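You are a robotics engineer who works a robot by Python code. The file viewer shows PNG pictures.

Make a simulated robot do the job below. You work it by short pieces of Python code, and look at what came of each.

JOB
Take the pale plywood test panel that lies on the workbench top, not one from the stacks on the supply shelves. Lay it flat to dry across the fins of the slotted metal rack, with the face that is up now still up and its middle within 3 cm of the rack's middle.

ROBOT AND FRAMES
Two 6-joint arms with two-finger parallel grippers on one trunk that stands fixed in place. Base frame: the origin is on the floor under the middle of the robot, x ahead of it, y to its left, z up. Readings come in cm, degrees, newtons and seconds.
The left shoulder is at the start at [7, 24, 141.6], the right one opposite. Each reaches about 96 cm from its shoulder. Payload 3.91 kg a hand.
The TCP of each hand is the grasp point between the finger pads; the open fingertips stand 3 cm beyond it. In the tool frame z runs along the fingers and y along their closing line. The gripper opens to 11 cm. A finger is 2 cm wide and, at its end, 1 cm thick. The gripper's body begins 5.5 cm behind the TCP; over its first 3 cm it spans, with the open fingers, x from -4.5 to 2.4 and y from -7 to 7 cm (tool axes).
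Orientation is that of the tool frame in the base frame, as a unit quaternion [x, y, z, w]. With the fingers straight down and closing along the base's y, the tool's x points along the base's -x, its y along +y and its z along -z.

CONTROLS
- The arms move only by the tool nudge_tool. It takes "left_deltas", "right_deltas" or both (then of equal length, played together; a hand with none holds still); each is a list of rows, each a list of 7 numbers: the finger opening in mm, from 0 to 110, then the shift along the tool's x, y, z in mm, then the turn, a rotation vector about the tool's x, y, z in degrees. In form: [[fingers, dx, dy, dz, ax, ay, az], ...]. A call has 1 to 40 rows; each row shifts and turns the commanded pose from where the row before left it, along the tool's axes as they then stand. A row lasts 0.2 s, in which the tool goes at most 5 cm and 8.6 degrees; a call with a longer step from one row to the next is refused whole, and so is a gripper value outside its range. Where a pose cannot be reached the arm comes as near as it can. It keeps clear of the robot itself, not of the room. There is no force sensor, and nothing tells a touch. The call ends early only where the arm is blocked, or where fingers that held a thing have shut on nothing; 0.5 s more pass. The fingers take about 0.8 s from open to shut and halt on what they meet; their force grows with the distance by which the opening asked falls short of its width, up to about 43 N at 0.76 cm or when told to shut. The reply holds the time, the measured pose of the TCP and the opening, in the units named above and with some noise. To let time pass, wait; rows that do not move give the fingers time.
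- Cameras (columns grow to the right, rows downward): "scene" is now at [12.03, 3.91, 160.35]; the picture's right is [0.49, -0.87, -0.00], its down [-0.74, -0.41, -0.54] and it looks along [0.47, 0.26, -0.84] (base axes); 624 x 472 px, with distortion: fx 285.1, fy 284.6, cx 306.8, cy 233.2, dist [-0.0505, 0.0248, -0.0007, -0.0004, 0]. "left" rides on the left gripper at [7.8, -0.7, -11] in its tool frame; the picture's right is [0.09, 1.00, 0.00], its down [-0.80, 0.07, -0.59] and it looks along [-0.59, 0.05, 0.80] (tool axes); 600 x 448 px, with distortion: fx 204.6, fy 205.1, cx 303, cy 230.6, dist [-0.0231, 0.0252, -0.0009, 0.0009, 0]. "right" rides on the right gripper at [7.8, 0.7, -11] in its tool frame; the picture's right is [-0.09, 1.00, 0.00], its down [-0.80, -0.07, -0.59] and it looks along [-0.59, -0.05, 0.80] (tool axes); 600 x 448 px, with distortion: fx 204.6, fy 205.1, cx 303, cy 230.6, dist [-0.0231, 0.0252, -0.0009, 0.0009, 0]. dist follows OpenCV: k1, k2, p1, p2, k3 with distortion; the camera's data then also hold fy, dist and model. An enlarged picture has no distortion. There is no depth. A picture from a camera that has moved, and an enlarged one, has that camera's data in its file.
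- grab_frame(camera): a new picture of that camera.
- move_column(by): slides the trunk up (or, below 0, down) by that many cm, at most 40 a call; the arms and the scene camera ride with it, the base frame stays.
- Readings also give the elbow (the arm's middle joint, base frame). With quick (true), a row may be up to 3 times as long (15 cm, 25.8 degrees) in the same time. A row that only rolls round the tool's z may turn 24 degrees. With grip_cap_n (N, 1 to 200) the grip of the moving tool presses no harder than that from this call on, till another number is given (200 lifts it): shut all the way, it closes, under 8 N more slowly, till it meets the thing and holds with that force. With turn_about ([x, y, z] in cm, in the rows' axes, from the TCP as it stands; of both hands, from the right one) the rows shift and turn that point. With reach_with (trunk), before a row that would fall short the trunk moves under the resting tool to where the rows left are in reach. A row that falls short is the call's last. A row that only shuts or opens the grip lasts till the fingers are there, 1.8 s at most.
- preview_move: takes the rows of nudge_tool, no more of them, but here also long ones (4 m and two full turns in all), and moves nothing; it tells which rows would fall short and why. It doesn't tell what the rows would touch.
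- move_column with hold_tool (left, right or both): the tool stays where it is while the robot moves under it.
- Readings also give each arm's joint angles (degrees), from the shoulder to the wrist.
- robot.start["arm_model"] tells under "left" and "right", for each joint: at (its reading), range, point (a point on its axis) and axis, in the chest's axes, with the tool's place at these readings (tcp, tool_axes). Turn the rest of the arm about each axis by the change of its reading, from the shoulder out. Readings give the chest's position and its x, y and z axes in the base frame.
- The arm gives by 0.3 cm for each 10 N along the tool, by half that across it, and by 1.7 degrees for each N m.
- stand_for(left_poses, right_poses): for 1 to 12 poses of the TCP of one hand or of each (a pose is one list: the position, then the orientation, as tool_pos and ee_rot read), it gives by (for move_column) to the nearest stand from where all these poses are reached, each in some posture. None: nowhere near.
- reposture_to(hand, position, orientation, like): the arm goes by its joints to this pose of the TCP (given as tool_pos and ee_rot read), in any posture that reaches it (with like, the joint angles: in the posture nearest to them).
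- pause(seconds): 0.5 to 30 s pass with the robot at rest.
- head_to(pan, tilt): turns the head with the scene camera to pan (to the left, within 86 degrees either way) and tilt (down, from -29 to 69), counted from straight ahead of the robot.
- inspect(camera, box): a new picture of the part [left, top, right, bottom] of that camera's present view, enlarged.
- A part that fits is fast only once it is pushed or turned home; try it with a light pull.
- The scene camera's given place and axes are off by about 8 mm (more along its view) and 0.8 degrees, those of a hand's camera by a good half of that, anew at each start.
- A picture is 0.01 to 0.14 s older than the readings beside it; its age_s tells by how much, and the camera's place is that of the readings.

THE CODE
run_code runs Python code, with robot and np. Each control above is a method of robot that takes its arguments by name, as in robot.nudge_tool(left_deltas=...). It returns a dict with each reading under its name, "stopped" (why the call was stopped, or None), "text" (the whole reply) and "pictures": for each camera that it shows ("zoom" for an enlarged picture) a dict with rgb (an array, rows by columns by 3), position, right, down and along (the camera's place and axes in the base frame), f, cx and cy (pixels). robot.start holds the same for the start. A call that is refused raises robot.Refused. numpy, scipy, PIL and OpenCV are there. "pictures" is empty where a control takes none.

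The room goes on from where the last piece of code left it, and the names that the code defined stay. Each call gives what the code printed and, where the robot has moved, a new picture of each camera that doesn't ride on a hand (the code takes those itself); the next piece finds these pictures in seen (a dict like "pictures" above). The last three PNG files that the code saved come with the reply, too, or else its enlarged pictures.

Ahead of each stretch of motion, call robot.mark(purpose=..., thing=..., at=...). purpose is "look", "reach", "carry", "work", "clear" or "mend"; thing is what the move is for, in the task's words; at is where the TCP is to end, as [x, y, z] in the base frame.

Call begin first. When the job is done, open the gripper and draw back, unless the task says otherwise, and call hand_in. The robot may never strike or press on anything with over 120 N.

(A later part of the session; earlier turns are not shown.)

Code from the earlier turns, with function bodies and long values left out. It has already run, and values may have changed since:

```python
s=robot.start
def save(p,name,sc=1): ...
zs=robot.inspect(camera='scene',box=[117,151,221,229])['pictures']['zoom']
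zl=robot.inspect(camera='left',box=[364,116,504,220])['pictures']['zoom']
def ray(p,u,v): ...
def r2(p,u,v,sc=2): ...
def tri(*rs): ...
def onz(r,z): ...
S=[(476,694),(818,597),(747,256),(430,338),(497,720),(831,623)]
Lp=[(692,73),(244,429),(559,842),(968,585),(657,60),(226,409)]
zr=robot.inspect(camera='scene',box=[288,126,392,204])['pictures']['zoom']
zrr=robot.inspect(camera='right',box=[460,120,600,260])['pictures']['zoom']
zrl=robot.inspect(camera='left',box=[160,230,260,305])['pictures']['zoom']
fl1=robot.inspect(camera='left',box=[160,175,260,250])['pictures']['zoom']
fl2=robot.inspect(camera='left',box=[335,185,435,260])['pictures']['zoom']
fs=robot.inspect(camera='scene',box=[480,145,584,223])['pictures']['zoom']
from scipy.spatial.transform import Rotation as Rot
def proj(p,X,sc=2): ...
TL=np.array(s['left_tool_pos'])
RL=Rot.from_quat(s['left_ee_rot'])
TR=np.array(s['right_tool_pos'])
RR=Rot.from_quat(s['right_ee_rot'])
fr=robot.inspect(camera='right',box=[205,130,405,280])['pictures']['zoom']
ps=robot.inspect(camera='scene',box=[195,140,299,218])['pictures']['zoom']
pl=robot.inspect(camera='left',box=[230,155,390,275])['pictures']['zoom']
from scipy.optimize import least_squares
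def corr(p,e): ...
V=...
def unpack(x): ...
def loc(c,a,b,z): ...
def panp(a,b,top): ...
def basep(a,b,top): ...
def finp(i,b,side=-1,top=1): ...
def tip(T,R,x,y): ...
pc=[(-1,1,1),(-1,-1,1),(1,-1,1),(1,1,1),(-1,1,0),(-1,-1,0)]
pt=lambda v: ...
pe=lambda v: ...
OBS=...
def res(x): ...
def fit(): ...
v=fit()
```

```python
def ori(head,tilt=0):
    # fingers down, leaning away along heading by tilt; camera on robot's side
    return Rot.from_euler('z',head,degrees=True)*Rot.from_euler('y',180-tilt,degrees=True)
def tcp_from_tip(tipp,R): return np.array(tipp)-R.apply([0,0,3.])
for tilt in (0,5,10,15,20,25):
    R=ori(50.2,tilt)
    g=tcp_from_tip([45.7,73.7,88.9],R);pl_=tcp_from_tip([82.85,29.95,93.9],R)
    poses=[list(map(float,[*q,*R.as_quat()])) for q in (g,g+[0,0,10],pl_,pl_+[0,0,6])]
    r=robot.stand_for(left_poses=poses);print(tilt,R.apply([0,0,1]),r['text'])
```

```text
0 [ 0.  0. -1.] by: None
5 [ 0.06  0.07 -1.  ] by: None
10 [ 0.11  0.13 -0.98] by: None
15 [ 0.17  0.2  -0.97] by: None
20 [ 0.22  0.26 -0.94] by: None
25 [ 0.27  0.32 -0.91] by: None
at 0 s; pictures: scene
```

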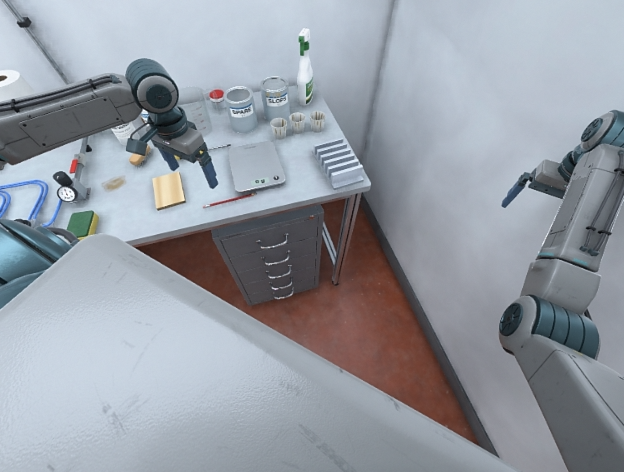

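```python
for tilt in (0,10,20,30):
    R=ori(50.2,tilt)
    g=tcp_from_tip([45.7,73.7,88.9],R);pl_=tcp_from_tip([82.85,29.95,93.9],R)
    print(tilt,[robot.stand_for(left_poses=[list(map(float,[*q,*R.as_quat()]))])['text'] for q in (g,g+[0,0,10],pl_,pl_+[0,0,6])])
am=s['arm_model']['left'];C0=np.array(s['chest position']);CA=np.array(s['chest axes']).T
def fk(q,dz=0,am=am):
    Rm=np.eye(3);t=np.zeros(3);pts=[]
    for i in range(7):
        a=np.array(am['axis'][i]);p0=np.array(am['point'][i]);pts.append(Rm@p0+t)
        Ri=Rot.from_rotvec(a*np.radians(q[i]-am['at'][i])).as_matrix()
        t=t+Rm@(p0-Ri@p0);Rm=Rm@Ri
    w=lambda x:CA@x+C0+[0,0,dz]
    return w(Rm@am['tcp']+t),Rot.from_matrix(CA@Rm@np.array(am['tool_axes']).T),[w(x) for x in pts]
idx=[0,1,3,4,5,6]
def ik(P_,R,dz=0,q0=None,am=am):
    q0=np.array(am['at'] if q0 is None else q0,float);rg=np.array(am['range'])[idx]
    def f(x):
        q=np.zeros(7);q[idx]=x;p_,r_,_=fk(q,dz,am);return np.r_[p_-P_,np.degrees((r_*R.inv()).as_rotvec())*.5]
    so=least_squares(f,np.clip(q0[idx],rg[:,0]+.01,rg[:,1]-.01),bounds=(rg[:,0],rg[:,1]));q=np.zeros(7);q[idx]=so.x
    return q,np.linalg.norm(so.fun)
print(fk(am['at'])[0])
for tilt in (0,10,20):
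  for dz in (0,-10,-20,-30):
    R=ori(50.2,tilt)
    g=tcp_from_tip([45.7,73.7,88.9],R);pl_=tcp_from_tip([82.85,29.95,93.9],R)
    a,e=ik(g,R,dz);b,e2=ik(pl_,R,dz,a);print(tilt,dz,a.round(),round(e,2),b.round(),round(e2,2))
```

```text
0 ['by: -30.0', 'by: -20.0', 'by: None', 'by: None']
10 ['by: -20.0', 'by: -10.0', 'by: None', 'by: None']
20 ['by: -10.0', 'by: 0.0', 'by: -20.0', 'by: -20.0']
30 ['by: 0.0', 'by: 0.0', 'by: -20.0', 'by: -20.0']
[ 41.05  49.31 114.65]
0 0 [ 13.  52.   0.  56.  51. -81.  23.] 0.0 [ 68.   4.   0.   6.   2. -71.  46.] 2.75
0 -10 [ 10.  61.   0.  68.  60. -89.  31.] 0.0 [ 75.   4.   0.   6.   1. -81.  46.] 0.52
0 -20 [ 11.  70.   0.  74.  68. -95.  35.] 0.0 [ 75.   4.   0.  22.   1. -98.  46.] 0.0
0 -30 [  18.   76.    0.   77.   72. -105.   37.] 0.0 [  82.    4.    0.   23.    1. -106.   46.] 0.0
10 0 [  4.  54.   0.  66.  50. -71.  32.] 0.0 [ 68.   2.   0.   6.  -7. -66.  51.] 0.75
10 -10 [ -1.  66.   0.  77.  61. -76.  39.] 0.0 [ 63.   2.   0.  31.  -6. -88.  48.] 0.0
10 -20 [ -9.  83.   0.  84.  77. -73.  45.] 0.0 [  67.    2.    0.   40.   -7. -100.   47.] 0.0
10 -30 [ -2.  90.   0.  84.  83. -82.  45.] 1.07 [  74.    2.    0.   41.   -7. -108.   45.] 0.0
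20 0 [ -4.  56.   0.  74.  45. -62.  41.] 0.0 [ 57.   0.   0.  25. -16. -70.  54.] 0.0
20 -10 [-12.  71.   0.  85.  57. -63.  51.] 0.0 [ 56.   0.   0.  43. -15. -87.  49.] 0.0
20 -20 [-19.  90.   0.  89.  73. -60.  56.] 1.69 [-49. 147.   0.  93. 164.  -9.  30.] 25.32
20 -30 [ -3.  90.   0.  88.  75. -78.  51.] 3.32 [  68.    0.    0.   51.  -16. -106.   44.] 0.0
at 0 s; pictures: scene
```

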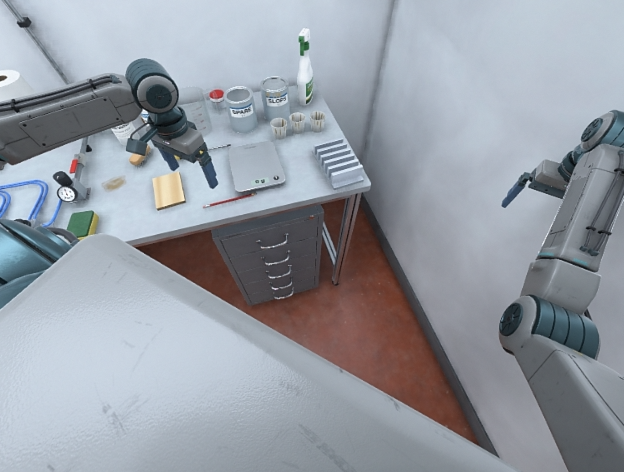

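```python
def row(Pa,Ra,Pb,Rb,f):
    return [float(f),*map(float,Ra.inv().apply(np.array(Pb)-Pa)*10),*map(float,np.degrees((Ra.inv()*Rb).as_rotvec()))]
def rows_of(P0,R0_,wps):
    out=[];Pa,Ra=np.array(P0,float),R0_
    for Pb,Rb,f in wps: out.append(row(Pa,Ra,Pb,Rb,f));Pa,Ra=np.array(Pb,float),Rb
    return out
for tilt in (0,10,15,20,25,30):
    R=ori(50.2,tilt)
    g=tcp_from_tip([45.7,73.7,88.9],R);pl_=tcp_from_tip([82.85,29.95,93.9],R)
    r=robot.preview_move(left_deltas=rows_of(TL,RL,[(g+[0,0,7],R,110),(g,R,110),(g+[0,0,12],R,110),(pl_+[0,0,5],R,110),(pl_,R,110)]))
    print(tilt,r['text'],'\n')
```

```text
0 left hand would fall short: row 4, 5 (row 4: the arm is stretched; short by 2.5 cm and 0.0 degrees; the last pose is in reach with the trunk moved by -15.0 cm; with reach_with the robot looks for a place from which the rows are in reach) 

10 left hand would fall short: row 5 (row 5: the arm is stretched; short by 1.1 cm and 0.0 degrees; the last pose is in reach with the trunk moved by -5.0 cm; with reach_with the robot looks for a place from which the rows are in reach) 

15 left hand would fall short: row 1 (row 1: the arm can't take that pose from this posture; short by 24.6 cm and 45.0 degrees; another posture of the arm reaches the last pose; with reach_with the robot looks for a place from which the rows are in reach) 

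20 left hand would fall short: row 1 (row 1: the arm can't take that pose from this posture; short by 25.5 cm and 48.0 degrees; another posture of the arm reaches the last pose; with reach_with the robot looks for a place from which the rows are in reach) 

25 left hand would fall short: row 1 (row 1: the arm can't take that pose from this posture; short by 26.0 cm and 51.0 degrees; another posture of the arm reaches the last pose; with reach_with the robot looks for a place from which the rows are in reach) 

30 left hand would fall short: row 1, 2, 3 (row 1: the arm can't take that pose from this posture; short by 26.3 cm and 54.0 degrees; another posture of the arm reaches the last pose; with reach_with the robot looks for a place from which the rows are in reach)
at 0 s; pictures: scene
```

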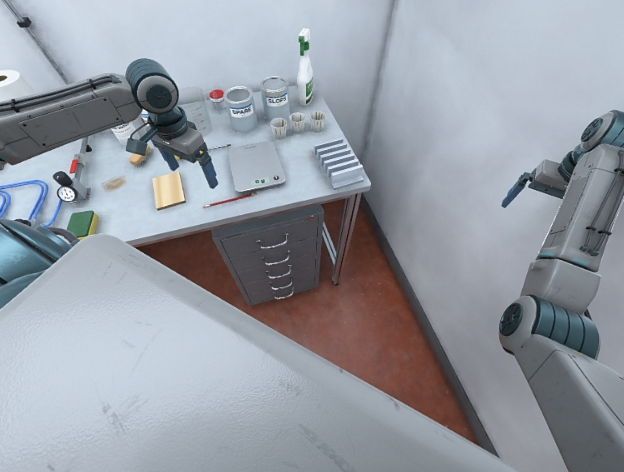

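```python
from scipy.spatial.transform import Slerp
def bez(cp,t):
    cp=[np.array(c,float) for c in cp]
    while len(cp)>1: cp=[a*(1-t)+b*t for a,b in zip(cp[:-1],cp[1:])]
    return cp[0]
ease=lambda t:t*t*(3-2*t)
def path(cp,Ra,Rb,n,f):
    ts=np.linspace(0,1,400);pts=np.array([bez(cp,t) for t in ts]);L=np.r_[0,np.cumsum(np.linalg.norm(np.diff(pts,axis=0),axis=1))];L/=L[-1]
    sl=Slerp([0,1],Rot.concatenate([Ra,Rb]))
    return [(bez(cp,np.interp(ease(i/n),L,ts)),sl(ease(i/n)),f) for i in range(1,n+1)]
for tilt,dz in ((0,-15),(5,-12),(8,-10),(10,-8)):
    R=ori(50.2,tilt)
    g=tcp_from_tip([45.7,73.7,88.9],R);pl_=tcp_from_tip([82.85,29.95,93.9],R)
    st=TL+[0,0,dz]
    w=path([st,[47,62,st[2]],g+[0,0,8],g+[0,0,4.5]],RL,R,12,110)+[(g,R,110)]+path([g,g+[0,0,10],g*.7+pl_*.3+[0,0,10],pl_+[0,0,9],pl_+[0,0,3]],R,R,16,0)+[(pl_,R,0)]
    q=am['at'];Q=[];E=[]
    for P_,R_,f in w: q,e=ik(P_,R_,dz,q);Q.append(q);E.append(e)
    Q=np.array(Q);print(tilt,dz,'max err',max(E),'max q2',Q[:,1].max(),Q[:,1].argmax(),'min elbow',Q[:,3].min(),'max step',np.abs(np.diff(Q,axis=0)).max(0))
    if tilt==8: print(Q.round())
```

```text
0 -15 max err 3.659609276114081 max q2 77.56248121985047 3 min elbow 14.935419260988354 max step [6.93 8.3  0.   9.96 9.96 6.5  1.99]
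5 -12 max err 1.237235684632544 max q2 80.01959744280784 4 min elbow 24.93275799089095 max step [7.44 8.13 0.   8.74 8.87 7.39 2.31]
8 -10 max err 7.451997128961263e-11 max q2 81.75383252075524 4 min elbow 27.850665663592462 max step [7.55 8.28 0.   8.45 8.98 7.75 2.66]
[[  -3.   76.    0.  117.   76.  -93.   27.]
 [  -4.   78.    0.  115.   77.  -92.   28.]
 [  -4.   79.    0.  112.   78.  -89.   29.]
 [  -6.   81.    0.  108.   78.  -86.   31.]
 [  -6.   82.    0.  103.   78.  -84.   32.]
 [  -6.   81.    0.   98.   78.  -82.   34.]
 [  -5.   80.    0.   93.   76.  -82.   35.]
 [  -4.   78.    0.   89.   74.  -81.   36.]
 [  -2.   76.    0.   84.   71.  -81.   37.]
 [  -1.   74.    0.   81.   69.  -80.   38.]
 [  -1.   72.    0.   79.   67.  -80.   40.]
 [  -1.   71.    0.   79.   66.  -80.   40.]
 [   1.   65.    0.   75.   61.  -79.   38.]
 [   1.   66.    0.   76.   62.  -79.   38.]
 [   1.   68.    0.   78.   63.  -80.   39.]
 [   4.   68.    0.   80.   62.  -84.   41.]
 [  10.   64.    0.   83.   57.  -91.   43.]
 [  18.   57.    0.   84.   50.  -99.   44.]
 [  25.   50.    0.   84.   42. -106.   44.]
 [  32.   41.    0.   83.   33. -111.   43.]
 [  37.   33.    0.   81.   24. -114.   42.]
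 [  42.   26.    0.   77.   16. -114.   41.]
 [  47.   19.    0.   71.    9. -113.   41.]
 [  51.   14.    0.   65.    4. -110.   41.]
 [  55.    9.    0.   57.   -0. -106.   43.]
 [  59.    6.    0.   48.   -3. -102.   44.]
 [  63.    4.    0.   40.   -4.  -97.   46.]
 [  65.    3.    0.   33.   -5.  -93.   47.]
 [  65.    3.    0.   32.   -5.  -92.   47.]
 [  65.    3.    0.   28.   -5.  -87.   48.]]
10 -8 max err 1.056455213828153e-10 max q2 82.6159676027129 4 min elbow 28.026098054565693 max step [7.36 8.25 0.   8.42 8.89 7.72 2.97]
at 0 s; pictures: none, as the robot has not moved
```

```python
RG=ori(50.2,8)
g=tcp_from_tip([45.7,73.7,88.95],RG);pre=g+[0,0,4.5]
robot.mark(purpose='reach',thing='pale plywood test panel',at=[float(x) for x in g])
r=robot.move_column(by=-10);print(r['text'])
P0=np.array(r['left_tool_pos']);R0_=Rot.from_quat(r['left_ee_rot'])
w=path([P0,[46.5,62,P0[2]-1.5],g+[0,0,7.5],pre],R0_,RG,11,110)
rows=rows_of(P0,R0_,w)
pv=robot.preview_move(left_deltas=rows);print(pv['text'])
if 'fall short' not in pv['text'] or 'no row' in pv['text'].lower():
    r=robot.nudge_tool(left_deltas=rows);print(r['text']);cmdP,cmdR=pre,RG
    L1=robot.grab_frame(camera='left')['pictures']['left'];save(L1,'L1.png',2)
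```

```text
time: 1.7
left_tool_pos: [41.34, 49.41, 104.48]
left_ee_rot: [0.0, 1.0, -0.001, -0.001]
left_finger_gap: 11.02
left_joint angles: [-5.0, 79.2, 0.0, 118.3, 78.1, -90.6, 27.7]
left_elbow: [8.21, 64.3, 123.84]
right_tool_pos: [72.48, -23.9, 100.3]
right_ee_rot: [0.001, 1.0, -0.001, 0.0]
right_finger_gap: 10.99
right_joint angles: [48.1, 0.0, 0.0, 67.7, 0.0, -115.6, 0.0]
right_elbow: [38.96, -24.33, 105.8]
trunk travel left (down, up): [-81.1, 12.9]
chest position: [0.49, 0.24, 131.51]
chest axes: [[1.0, 0.0, -0.0035], [0.0, 1.0, -0.0016], [0.0035, 0.0016, 1.0]]
head pan, tilt: [29.3, 57.4]
every row is in reach
time: 5.0
left_tool_pos: [45.35, 73.27, 96.58]
left_ee_rot: [-0.423, 0.903, 0.029, 0.064]
left_finger_gap: 11.02
left_joint angles: [-3.2, 73.5, 0.0, 80.2, 68.8, -77.8, 41.6]
left_elbow: [8.57, 63.41, 120.0]
right_tool_pos: [72.43, -23.86, 100.11]
right_ee_rot: [0.001, 1.0, -0.001, 0.0]
right_finger_gap: 10.99
right_joint angles: [48.0, 0.0, 0.0, 67.6, 0.0, -115.5, 0.0]
right_elbow: [38.69, -24.15, 105.42]
left joints allow a turn about the tool's z of: [210.0, -130.0]
trunk travel left (down, up): [-81.1, 12.9]
chest position: [0.33, 0.11, 131.61]
chest axes: [[1.0, 0.0, -0.0029], [0.0, 1.0, -0.0017], [0.0029, 0.0017, 1.0]]
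head pan, tilt: [29.3, 57.4]
at 5 s; pictures: scene, L1.png
```

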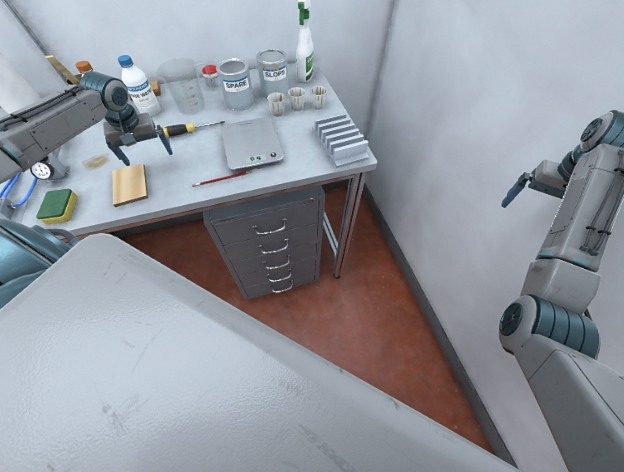

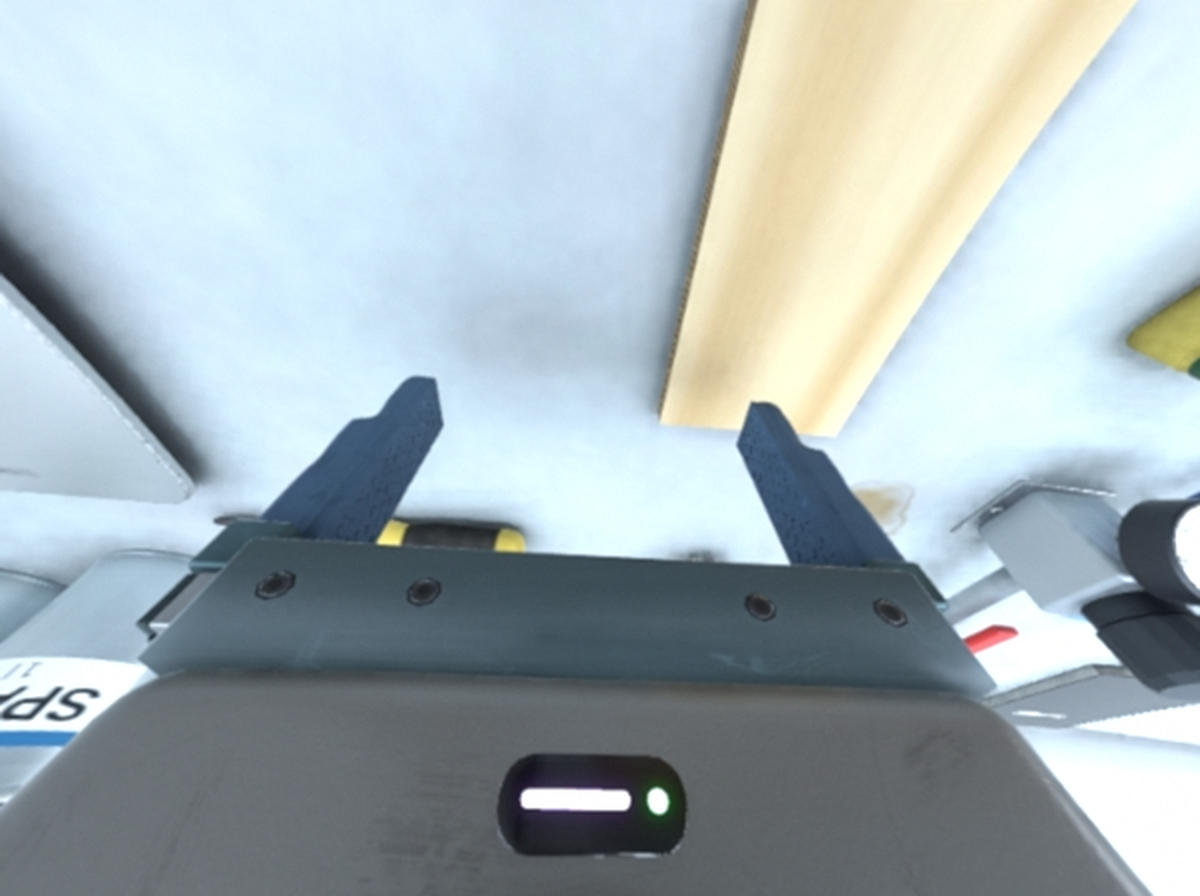

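```python
S1=seen['scene']
zs2=robot.inspect(camera='scene',box=[78,140,182,218])['pictures']['zoom']
zp2=robot.inspect(camera='scene',box=[185,115,289,193])['pictures']['zoom']
zr2=robot.inspect(camera='scene',box=[290,100,394,178])['pictures']['zoom']
save(zs2,'a.png',2);save(zp2,'b.png',2);save(zr2,'c.png',2)
print('old panel',[proj(corr(zs2,v['es']),panp(*c)(v)) for c in pc])
print('pencil',proj(corr(zp2,v['es']),pt(v)),proj(corr(zp2,v['es']),pe(v)))
print('rack',[proj(corr(zr2,v['es']),finp(i,b)(v)) for i in (0,5) for b in (1,-1)])
```

```text
old panel [array([759.67, 571.38]), array([1135.77,  471.96]), array([1069.38,  120.96]), array([721.91, 205.26]), array([782.64, 602.76]), array([1153.88,  503.82])]
pencil [804.99 689.72] [193.24 830.72]
rack [array([540.77, 622.21]), array([935.73, 513.13]), array([307.3 , 265.62]), array([675.68, 173.79])]
at 5 s; pictures: a.png, b.png, c.png
```

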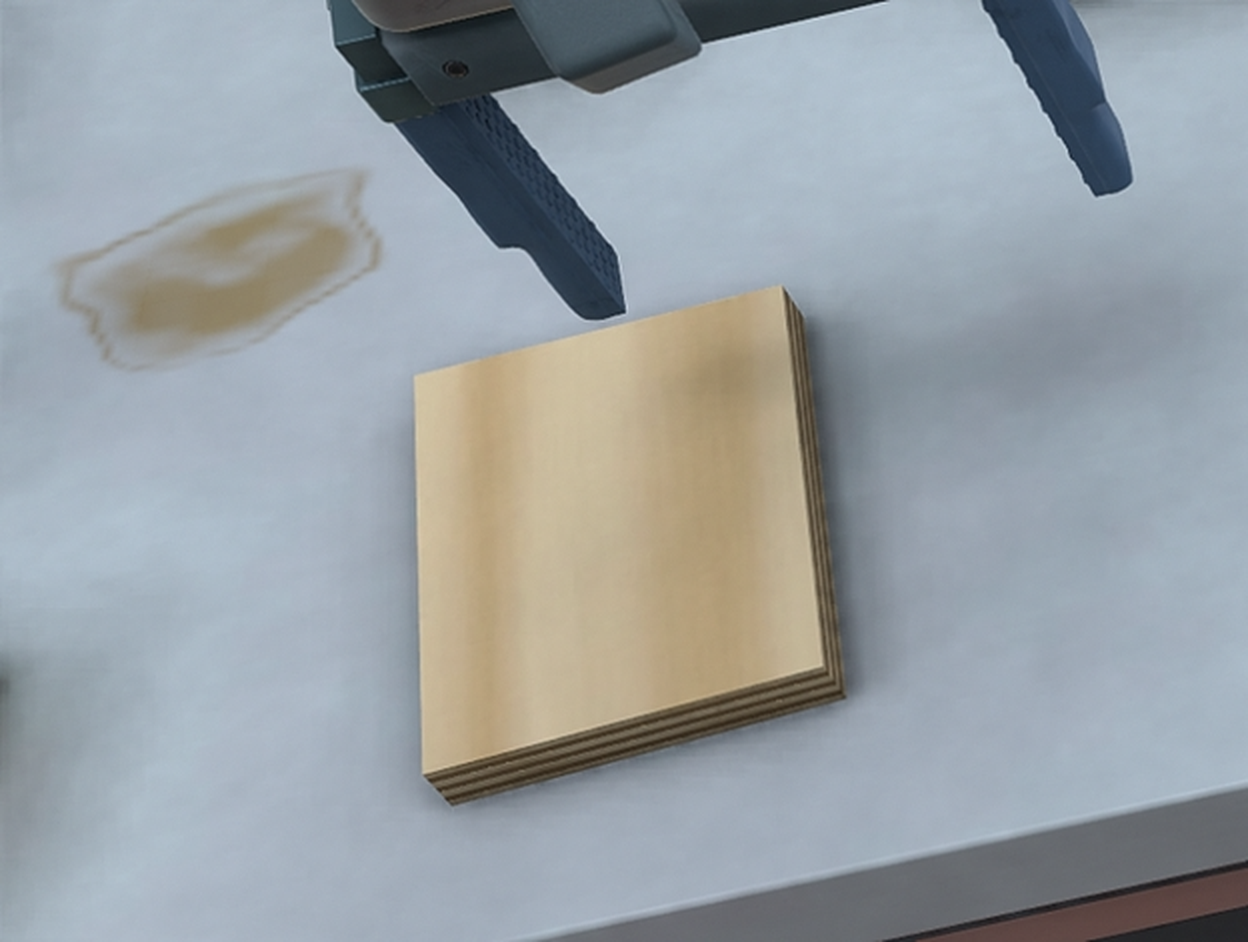

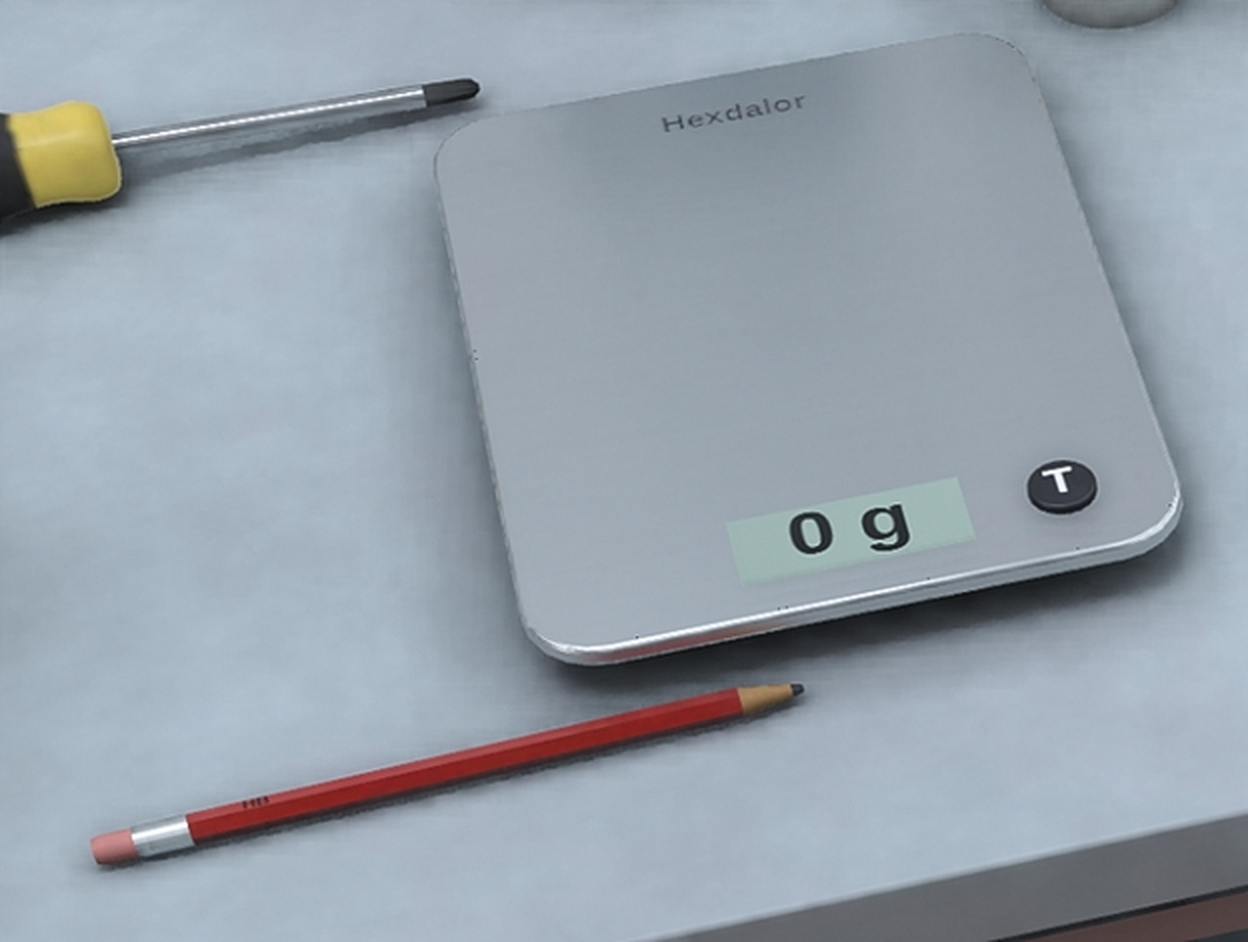

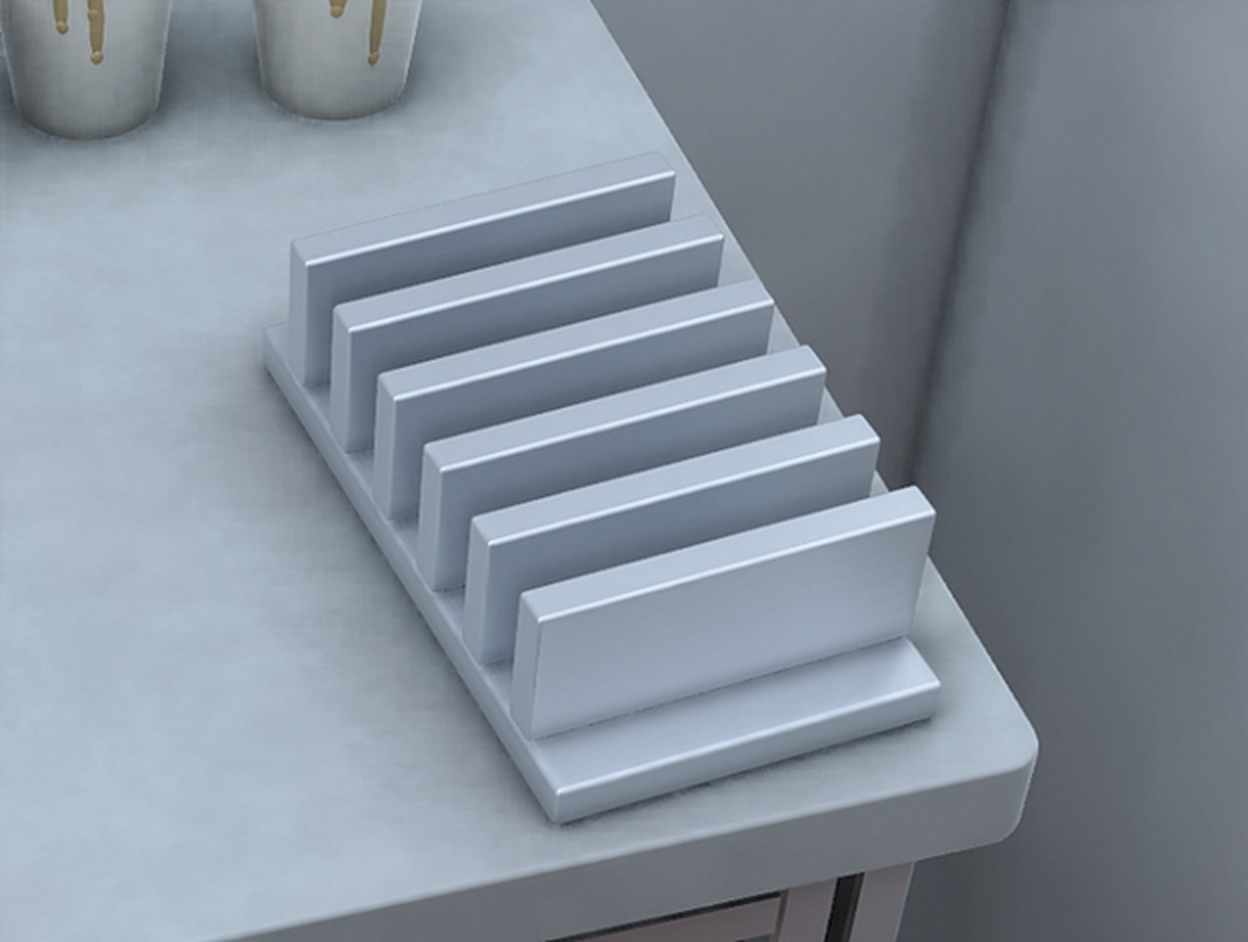

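```python
V={k:list(x) for k,x in v.items()};V['pan2']=[38,76,50.2]
def pan2(a,b,top): return lambda v: loc(v['pan2'],a*v['pan'][3]/2,b*v['pan'][4]/2,v['H'][0]+top*v['pan'][5])
for c,a in zip(pc+[(1,-1,0)],[(423,775),(824,666),(782,285),(415,376),(452,806),(846,698),(803,317)]): OBS.append((zs2,'es',pan2(*c),a,3))
OBS+=[(L1,'el',pan2(1,-1,1),(661,424),1.2),(L1,'el',pan2(1,1,1),(836,436),1.2)]
OBS+=[(zp2,'es',pt,(803,689),3),(zp2,'es',pe,(191,828),4)]
for c,a in [((0,1),(539,620)),((0,-1),(935,512)),((5,1),(306,264)),((5,-1),(675,173))]: OBS.append((zr2,'es',finp(*c),a,3))
T1=np.array(r['left_tool_pos']);R1=Rot.from_quat(r['left_ee_rot'])
OBS+=[(zs2,'es',tip(T1,R1,1,5.5),(626,313),4),(zs2,'es',tip(T1,R1,1,-5.5),(1095,197),4)]
v=fit()
for uv in [(757,0),(710,205),(1137,0),(985,208)]:
    X=onz(r2(corr(L1,v['el']),*uv),v['H'][0]+v['pan'][5]);print(Rot.from_euler('z',-v['pan2'][2],degrees=True).apply(X-[*v['pan2'][:2],0]))
g=tcp_from_tip([*v['pan2'][:2],v['H'][0]+.32],RG);print(g,ik(g,RG,-10,r['left_joint angles']),ik(g+[0,0,4.5],RG,-10,r['left_joint angles']))
Sc=corr(S1,v['es'])
for n,uv,z in [('sponge',(77,197),90),('sponge',(68,220),89),('cup',(278,114),88.6),('cup',(298,109),88.6),('cup',(318,108),88.6)]: print(n,onz(ray(Sc,*uv),z))
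```

```text
es [ 0.86 -0.26  0.38  0.33  0.23  0.46] [0.16 0.19 0.11 0.14 0.09 0.06]
el [ 0.43 -0.3   1.   -0.42  0.16  0.35] [0.04 0.07 0.09 0.13 0.1  0.08]
er [ 0.18 -0.24 -0.61  0.27  0.13 -0.04] [0.05 0.1  0.1  0.28 0.14 0.13]
H [88.63] [0.13]
pan [45.66 73.78 50.36 13.91  8.98  1.15] [0.06 0.09 0.13 0.05 0.03 0.04]
rack [82.8  29.94 50.22 19.69 10.92  1.06  5.02  3.    1.06  0.16] [0.14 0.1  0.16 0.19 0.04 0.09 0.09 0.02 0.07 0.11]
pen [58.45 47.31 47.39 57.67] [0.09 0.07 0.08 0.09]
fw [0.95 2.98] [0.01 0.09]
disp [59.59 49.65 63.83 45.45 65.47 47.11 61.22 51.3  90.44] [0.11 0.08 0.12 0.08 0.13 0.09 0.12 0.09 0.16]
pan2 [37.28 75.85 50.33] [0.04 0.1  0.19]
rms 0.4474499340227881 1.4962654929475625 71 81
[-6.7  -4.46 89.78]
[-2.39 -4.44 89.78]
[-6.83  4.47 89.78]
[-2.94  4.46 89.78]
[37.02 75.53 91.92] (array([-35.8 ,  90.  ,   0.  ,  78.91,  91.7 , -50.16,  40.45]), np.float64(1.6070084196169179)) (array([-28.83,  90.  ,   0.  ,  77.8 ,  91.18, -59.17,  39.17]), np.float64(3.6549026343529083))
sponge [26.3  84.39 90.  ]
sponge [20.   80.87 89.  ]
cup [86.82 55.78 88.6 ]
cup [92.82 51.02 88.6 ]
cup [96.83 44.96 88.6 ]
at 5 s; pictures: none, as the robot has not moved
```

```python
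qn=r['left_joint angles']
for dz in (-10,-8,-6,-4,-2,0):
  for tilt in (0,3,5,8,12,16):
    R=ori(50.3,tilt)
    g=tcp_from_tip([*v['pan2'][:2],88.95],R);pl_=tcp_from_tip([82.85,30,93.95],R)
    a,e=ik(g+[0,0,2.5],R,dz,qn);b,e2=ik(pl_,R,dz,[65,3,0,28,-5,-87,48])
    print(dz,tilt,'pre q1,q2',a[:2].round(),round(e,2),'place elbow',b[3].round(),round(e2,2))
```

```text
-10 0 pre q1,q2 [-31.  90.] 0.88 place elbow 6.0 0.51
-10 3 pre q1,q2 [-31.  90.] 1.63 place elbow 13.0 0.0
-10 5 pre q1,q2 [-31.  90.] 2.11 place elbow 21.0 0.0
-10 8 pre q1,q2 [-32.  90.] 2.8 place elbow 28.0 0.0
-10 12 pre q1,q2 [-33.  90.] 3.65 place elbow 34.0 0.0
-10 16 pre q1,q2 [-34.  90.] 4.42 place elbow 39.0 0.0
-8 0 pre q1,q2 [-34.  90.] 0.0 place elbow 6.0 0.87
-8 3 pre q1,q2 [-34.  90.] 0.73 place elbow 6.0 0.23
-8 5 pre q1,q2 [-34.  90.] 1.19 place elbow 15.0 0.0
-8 8 pre q1,q2 [-35.  90.] 1.85 place elbow 24.0 0.0
-8 12 pre q1,q2 [-36.  90.] 2.67 place elbow 31.0 0.0
-8 16 pre q1,q2 [-37.  90.] 3.38 place elbow 37.0 0.0
-6 0 pre q1,q2 [-20.  79.] 0.0 place elbow 6.0 1.28
-6 3 pre q1,q2 [-29.  84.] 0.0 place elbow 6.0 0.63
-6 5 pre q1,q2 [-37.  90.] 0.19 place elbow 6.0 0.22
-6 8 pre q1,q2 [-38.  90.] 0.82 place elbow 19.0 0.0
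-6 12 pre q1,q2 [-39.  90.] 1.59 place elbow 28.0 0.0
-6 16 pre q1,q2 [-40.  90.] 2.26 place elbow 34.0 0.0
-4 0 pre q1,q2 [-15.  74.] 0.0 place elbow 6.0 1.72
-4 3 pre q1,q2 [-21.  77.] 0.0 place elbow 6.0 1.08
-4 5 pre q1,q2 [-25.  79.] 0.0 place elbow 6.0 0.67
-4 8 pre q1,q2 [-32.  84.] 0.0 place elbow 6.0 0.07
-4 12 pre q1,q2 [-42.  90.] 0.43 place elbow 23.0 0.0
-4 16 pre q1,q2 [-43.  90.] 1.05 place elbow 30.0 0.0
-2 0 pre q1,q2 [-12.  70.] 0.0 place elbow 6.0 2.21
-2 3 pre q1,q2 [-16.  72.] 0.0 place elbow 6.0 1.58
-2 5 pre q1,q2 [-19.  73.] 0.0 place elbow 6.0 1.17
-2 8 pre q1,q2 [-24.  76.] 0.0 place elbow 6.0 0.57
-2 12 pre q1,q2 [-31.  79.] 0.0 place elbow 14.0 0.0
-2 16 pre q1,q2 [-38.  84.] 0.0 place elbow 25.0 0.0
0 0 pre q1,q2 [-9. 66.] 0.0 place elbow 6.0 2.74
0 3 pre q1,q2 [-13.  68.] 0.0 place elbow 6.0 2.11
0 5 pre q1,q2 [-16.  69.] 0.0 place elbow 6.0 1.71
0 8 pre q1,q2 [-20.  71.] 0.0 place elbow 6.0 1.12
0 12 pre q1,q2 [-24.  73.] 0.0 place elbow 6.0 0.38
0 16 pre q1,q2 [-29.  75.] 0.0 place elbow 17.0 0.0
at 5 s; pictures: none, as the robot has not moved
```

```python
def plan(tilt,P0,R0_):
    R=ori(50.3,tilt);c=0.17+0.97*np.sin(np.radians(tilt))
    # pad contact patch centred on the panel
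    g=tcp_from_tip([*v['pan2'][:2],v['H'][0]+c],R);pl_=tcp_from_tip([82.85,30.0,v['H'][0]+v['rack'][6]+c],R)
    a=path([P0,[g[0],g[1],P0[2]-1.5],g+[0,0,3.0],g+[0,0,2.0]],R0_,R,6,110)
    b=[(g+[0,0,.9],R,110),(g+[0,0,.2],R,110),(g,R,110)]
    cc=path([g,g+[1,-1,6],g*.7+pl_*.3+[3,2,9],pl_+[0,0,7],pl_+[0,0,2]],R,R,18,0)
    d=[(pl_+[0,0,1],R,0),(pl_+[0,0,.3],R,0),(pl_,R,0)]
    return R,g,pl_,a,b,cc,d
for up in (8,9,10,11):
  for tilt in (12,14,16,18,20):
    R,g,pl_,a,b,cc,d=plan(tilt,cmdP,cmdR)
    w=[(cmdP,cmdR,110)]+a+b+cc+d+[(pl_-[0,0,k],R,0) for k in (1,2,3,4)]
    w=[(P_-[0,0,up],R_,110) for P_,R_,f in w]
    print(up,tilt,len(w)-4,robot.preview_move(left_deltas=rows_of(cmdP,cmdR,w))['text'][:150])
```

```text
8 12 31 left hand would fall short: row 34, 35 (row 34: joint 3 at its end (1 is at the shoulder); short by 0.6 cm and 0.0 degrees; the last pose is in reach 
8 14 31 every row is in reach
8 16 31 left hand would fall short: row 6 (row 6: the arm can't take that pose from this posture; short by 0.4 cm and 0.0 degrees; another posture of the arm 
8 18 31 left hand would fall short: row 6, 7 (row 6: the arm can't take that pose from this posture; short by 0.8 cm and 1.0 degrees; another posture of the a
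8 20 31 left hand would fall short: row 6, 7 (row 6: the arm can't take that pose from this posture; short by 1.3 cm and 2.0 degrees; another posture of the a
9 12 31 left hand would fall short: row 33, 34, 35 (row 33: joint 3 at its end (1 is at the shoulder); short by 0.4 cm and 0.0 degrees; the last pose is in re
9 14 31 left hand would fall short: row 34, 35 (row 34: joint 3 at its end (1 is at the shoulder); short by 0.5 cm and 0.0 degrees; the last pose is in reach 
9 16 31 every row is in reach
9 18 31 every row is in reach
9 20 31 every row is in reach
10 12 31 left hand would fall short: row 32, 33, 34, 35 (row 32: joint 3 at its end (1 is at the shoulder); short by 0.3 cm and 0.0 degrees; the last pose is i
10 14 31 left hand would fall short: row 33, 34, 35 (row 33: joint 3 at its end (1 is at the shoulder); short by 0.3 cm and 0.0 degrees; the last pose is in re
10 16 31 left hand would fall short: row 34, 35 (row 34: the arm is stretched; short by 0.4 cm and 0.0 degrees; the last pose is in reach with the trunk moved 
10 18 31 every row is in reach
10 20 31 every row is in reach
11 12 31 left hand would fall short: row 32, 33, 34, 35 (row 32: the arm is stretched; short by 1.1 cm and 0.0 degrees; the last pose is in reach with the trun
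11 14 31 left hand would fall short: row 33, 34, 35 (row 33: joint 3 at its end (1 is at the shoulder); short by 1.1 cm and 0.0 degrees; the last pose is in re
11 16 31 left hand would fall short: row 33, 34, 35 (row 33: the arm is stretched; short by 0.4 cm and 0.0 degrees; the last pose is in reach with the trunk mo
11 18 31 left hand would fall short: row 35 (row 35: joint 3 at its end (1 is at the shoulder); short by 1.1 cm and 0.0 degrees; the last pose is in reach with
11 20 31 left hand would fall short: row 35 (row 35: joint 3 at its end (1 is at the shoulder); short by 0.6 cm and 0.0 degrees; the last pose is in reach with
at 5 s; pictures: scene
```

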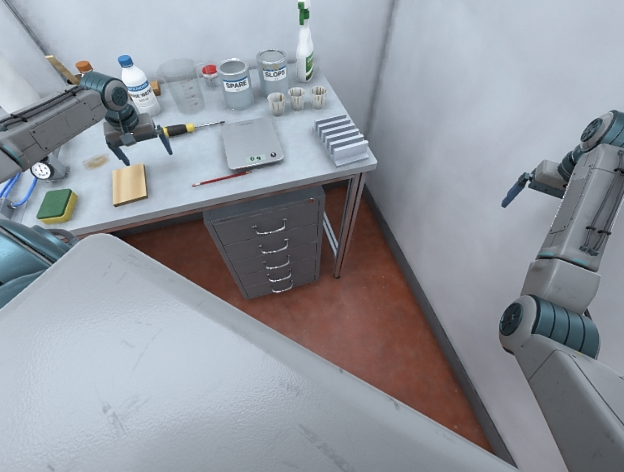

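```python
RG,g,pl_,a,b,cc,d=plan(15,cmdP,cmdR)
robot.mark(purpose='reach',thing='pale plywood test panel',at=[float(x) for x in g])
r=robot.move_column(by=10,hold_tool='left');print(r['text'])
P0=np.array(r['left_tool_pos']);R0_=Rot.from_quat(r['left_ee_rot'])
RG,g,pl_,a,b,cc,d=plan(15,P0,R0_)
pv=robot.preview_move(left_deltas=rows_of(P0,R0_,a+b));print(pv['text'])
if 'fall short' not in pv['text']:
    r=robot.nudge_tool(left_deltas=rows_of(P0,R0_,a));print(r['text']);cmdP,cmdR=a[-1][0],RG;print(cmdP,RG.as_quat())
    L2=robot.grab_frame(camera='left')['pictures']['left'];save(L2,'L2.png',2)
    zs3=robot.inspect(camera='scene',box=[95,160,199,238])['pictures']['zoom'];save(zs3,'a.png',2)
    print([proj(corr(L2,v['el']),pan2(*c)(v)) for c in pc[:4]]);print([proj(corr(zs3,v['es']),pan2(*c)(v)) for c in pc[:4]])
```

```text
time: 7.1
left_tool_pos: [45.25, 73.24, 96.5]
left_ee_rot: [-0.422, 0.904, 0.028, 0.063]
left_finger_gap: 11.02
left_joint angles: [1.4, 60.3, 0.0, 71.8, 56.5, -75.6, 35.1]
left_elbow: [9.3, 59.67, 121.33]
right_tool_pos: [72.35, -23.91, 110.14]
right_ee_rot: [0.001, 1.0, -0.001, 0.0]
right_finger_gap: 10.99
right_joint angles: [47.9, 0.1, 0.0, 67.8, 0.0, -115.6, 0.0]
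right_elbow: [38.8, -23.86, 115.42]
trunk travel left (down, up): [-91.1, 2.9]
chest position: [0.44, 0.17, 141.57]
chest axes: [[1.0, 0.0, -0.0028], [0.0, 1.0, -0.0016], [0.0028, 0.0016, 1.0]]
head pan, tilt: [29.3, 57.4]
every row is in reach
time: 8.8
left_tool_pos: [36.83, 75.39, 94.01]
left_ee_rot: [-0.421, 0.898, 0.056, 0.117]
left_finger_gap: 11.02
left_joint angles: [-29.2, 75.3, 0.0, 80.4, 67.9, -47.8, 47.2]
left_elbow: [3.69, 63.54, 131.44]
right_tool_pos: [72.48, -23.79, 110.16]
right_ee_rot: [0.001, 1.0, -0.001, 0.0]
right_finger_gap: 10.99
right_joint angles: [48.1, 0.1, 0.0, 67.6, 0.0, -115.5, 0.0]
right_elbow: [38.84, -24.22, 115.77]
left joints allow a turn about the tool's z of: [220.0, -120.0]
trunk travel left (down, up): [-91.1, 2.9]
chest position: [0.42, 0.22, 141.57]
chest axes: [[1.0, -0.0001, -0.0027], [0.0001, 1.0, -0.002], [0.0027, 0.002, 1.0]]
head pan, tilt: [29.3, 57.4]
[36.79 75.25 93.95] [-0.42  0.9   0.06  0.12]
[array([782.06, 196.39]), array([423.23, 160.21]), array([496.63, 486.65]), array([670.65, 496.74])]
[array([443.06, 780.77]), array([801.85, 677.34]), array([749.11, 310.26]), array([416.54, 398.76])]
at 9 s; pictures: scene, L2.png, a.png
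```

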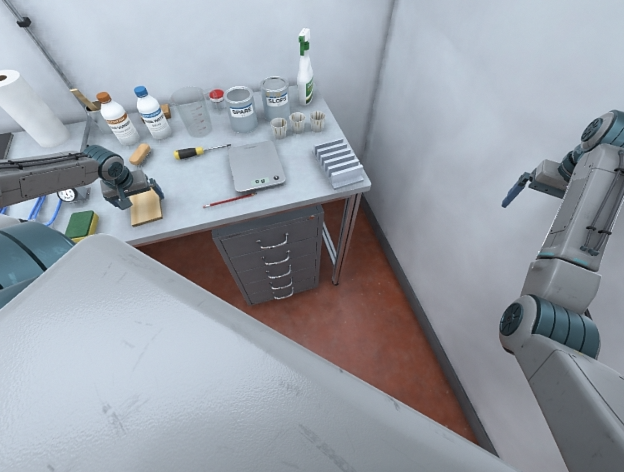

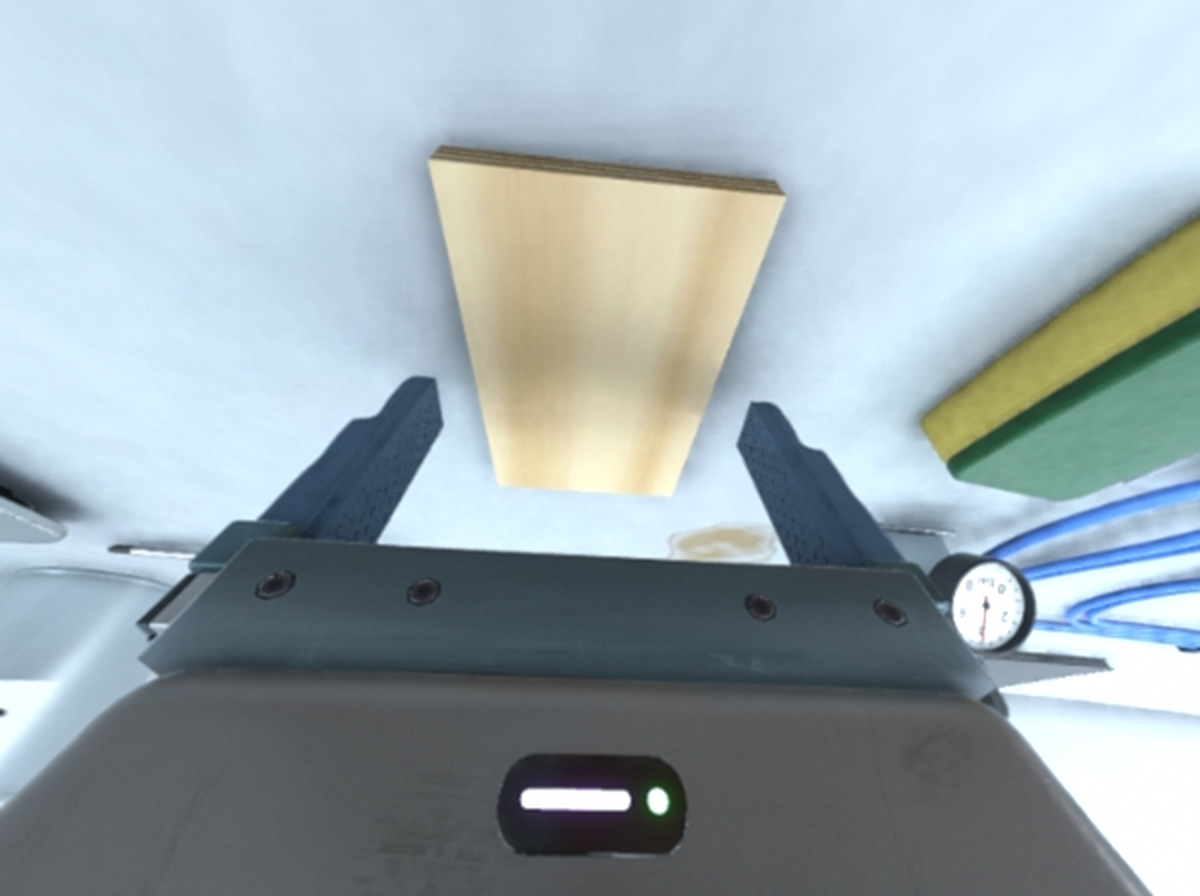

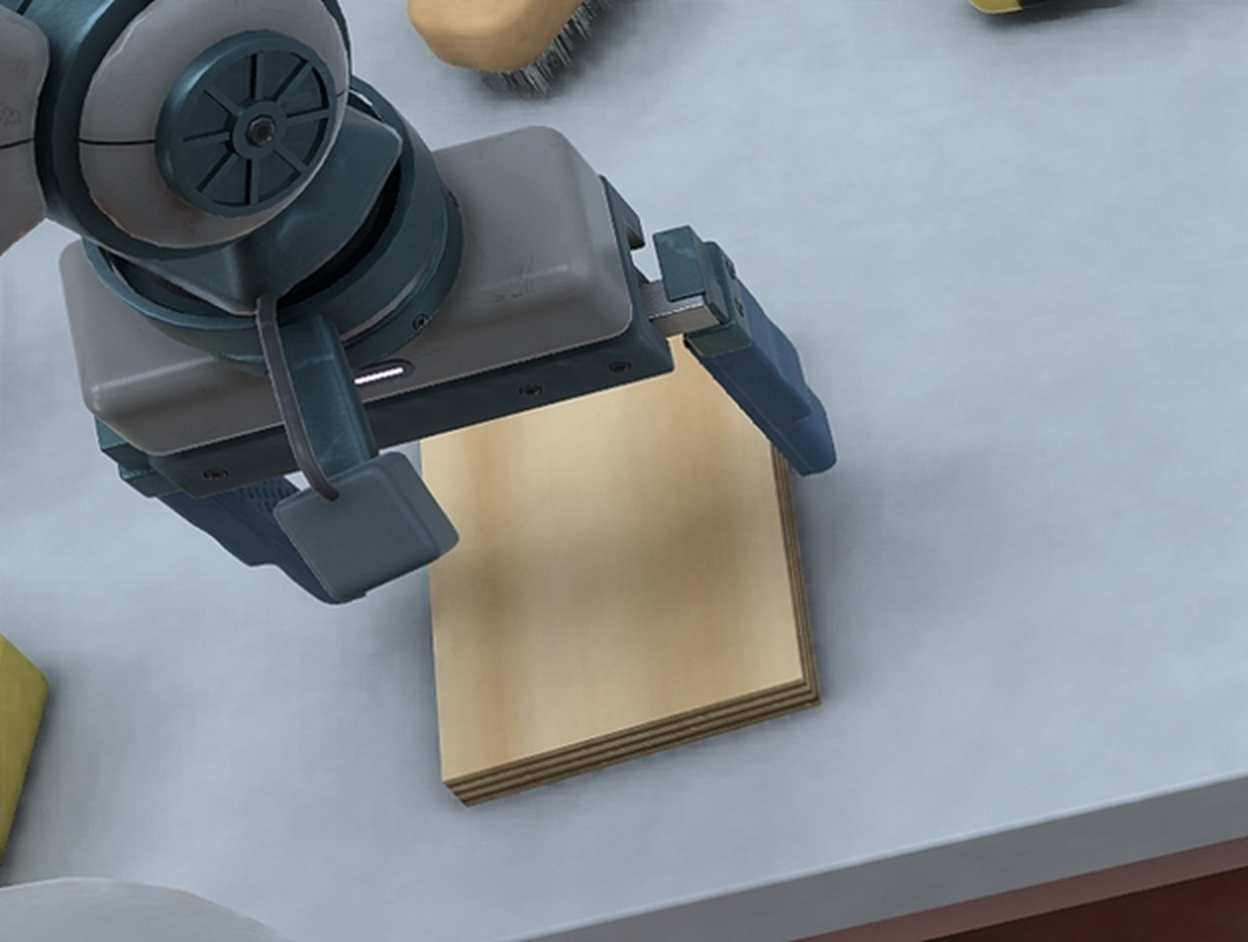

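```python
V={k:list(x) for k,x in v.items()}
for c,uv in zip(pc,[(786,196),(428,160),(498,486),(671,496),(776,181),(441,145)]): OBS.append((L2,'el',pan2(*c),uv,1.5))
v=fit()
g2=tcp_from_tip([*v['pan2'][:2],v['H'][0]+.42],RG);print(g,g2)
assert np.linalg.norm(g2-g)<.4
Pm=np.array(r['left_tool_pos'])
w=[(g2+[0,0,1.3],RG,110),(g2+[0,0,.5],RG,110),(g2+[0,0,.1],RG,110),(g2,RG,110),(g2,RG,0)]
r=robot.nudge_tool(left_deltas=rows_of(Pm,RG,w),grip_cap_n=30);print(r['text'])
L3=robot.grab_frame(camera='left')['pictures']['left'];save(L3,'L3.png',2)
zs4=robot.inspect(camera='scene',box=[95,160,199,238])['pictures']['zoom'];save(zs4,'a.png',2)
zg=robot.inspect(camera='left',box=[200,120,400,270])['pictures']['zoom'];save(zg,'b.png',2)
```

```text
es [ 0.95 -0.25  0.37  0.32  0.17  0.43] [0.15 0.18 0.11 0.13 0.08 0.06]
el [ 0.4  -0.31  1.03 -0.38  0.25  0.32] [0.03 0.07 0.08 0.11 0.08 0.08]
er [ 0.2  -0.26 -0.59  0.24  0.08 -0.03] [0.05 0.1  0.09 0.28 0.13 0.12]
H [88.54] [0.11]
pan [45.65 73.86 50.43 13.95  9.    1.14] [0.05 0.06 0.12 0.04 0.02 0.03]
rack [82.86 29.98 50.26 19.71 10.93  1.06  5.03  3.    1.06  0.14] [0.13 0.09 0.15 0.19 0.04 0.08 0.09 0.02 0.07 0.11]
pen [58.48 47.35 47.39 57.71] [0.08 0.07 0.08 0.08]
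fw [0.95 3.  ] [0.01 0.09]
disp [59.61 49.69 63.85 45.49 65.5  47.15 61.24 51.34 90.35] [0.11 0.08 0.12 0.08 0.13 0.08 0.12 0.08 0.14]
pan2 [37.25 75.93 50.24] [0.03 0.05 0.14]
rms 0.4593978745438381 1.583936711384719 87 87
[36.79 75.25 91.95] [36.75 75.34 91.86]
time: 11.3
left_tool_pos: [36.82, 75.23, 91.95]
left_ee_rot: [-0.424, 0.896, 0.055, 0.119]
left_finger_gap: 8.92
left_joint angles: [-24.4, 69.8, 0.0, 78.1, 63.3, -50.4, 44.7]
left_elbow: [3.12, 62.3, 127.67]
right_tool_pos: [72.47, -23.81, 110.15]
right_ee_rot: [0.001, 1.0, -0.001, 0.0]
right_finger_gap: 10.99
right_joint angles: [48.1, 0.1, 0.0, 67.6, 0.0, -115.5, 0.0]
right_elbow: [38.7, -23.97, 115.44]
left joints allow a turn about the tool's z of: [210.0, -120.0]
trunk travel left (down, up): [-91.1, 2.9]
chest position: [0.42, 0.18, 141.57]
chest axes: [[1.0, 0.0, -0.0027], [0.0, 1.0, -0.0017], [0.0027, 0.0017, 1.0]]
head pan, tilt: [29.3, 57.4]
at 11 s; pictures: scene, L3.png, a.png, b.png
```

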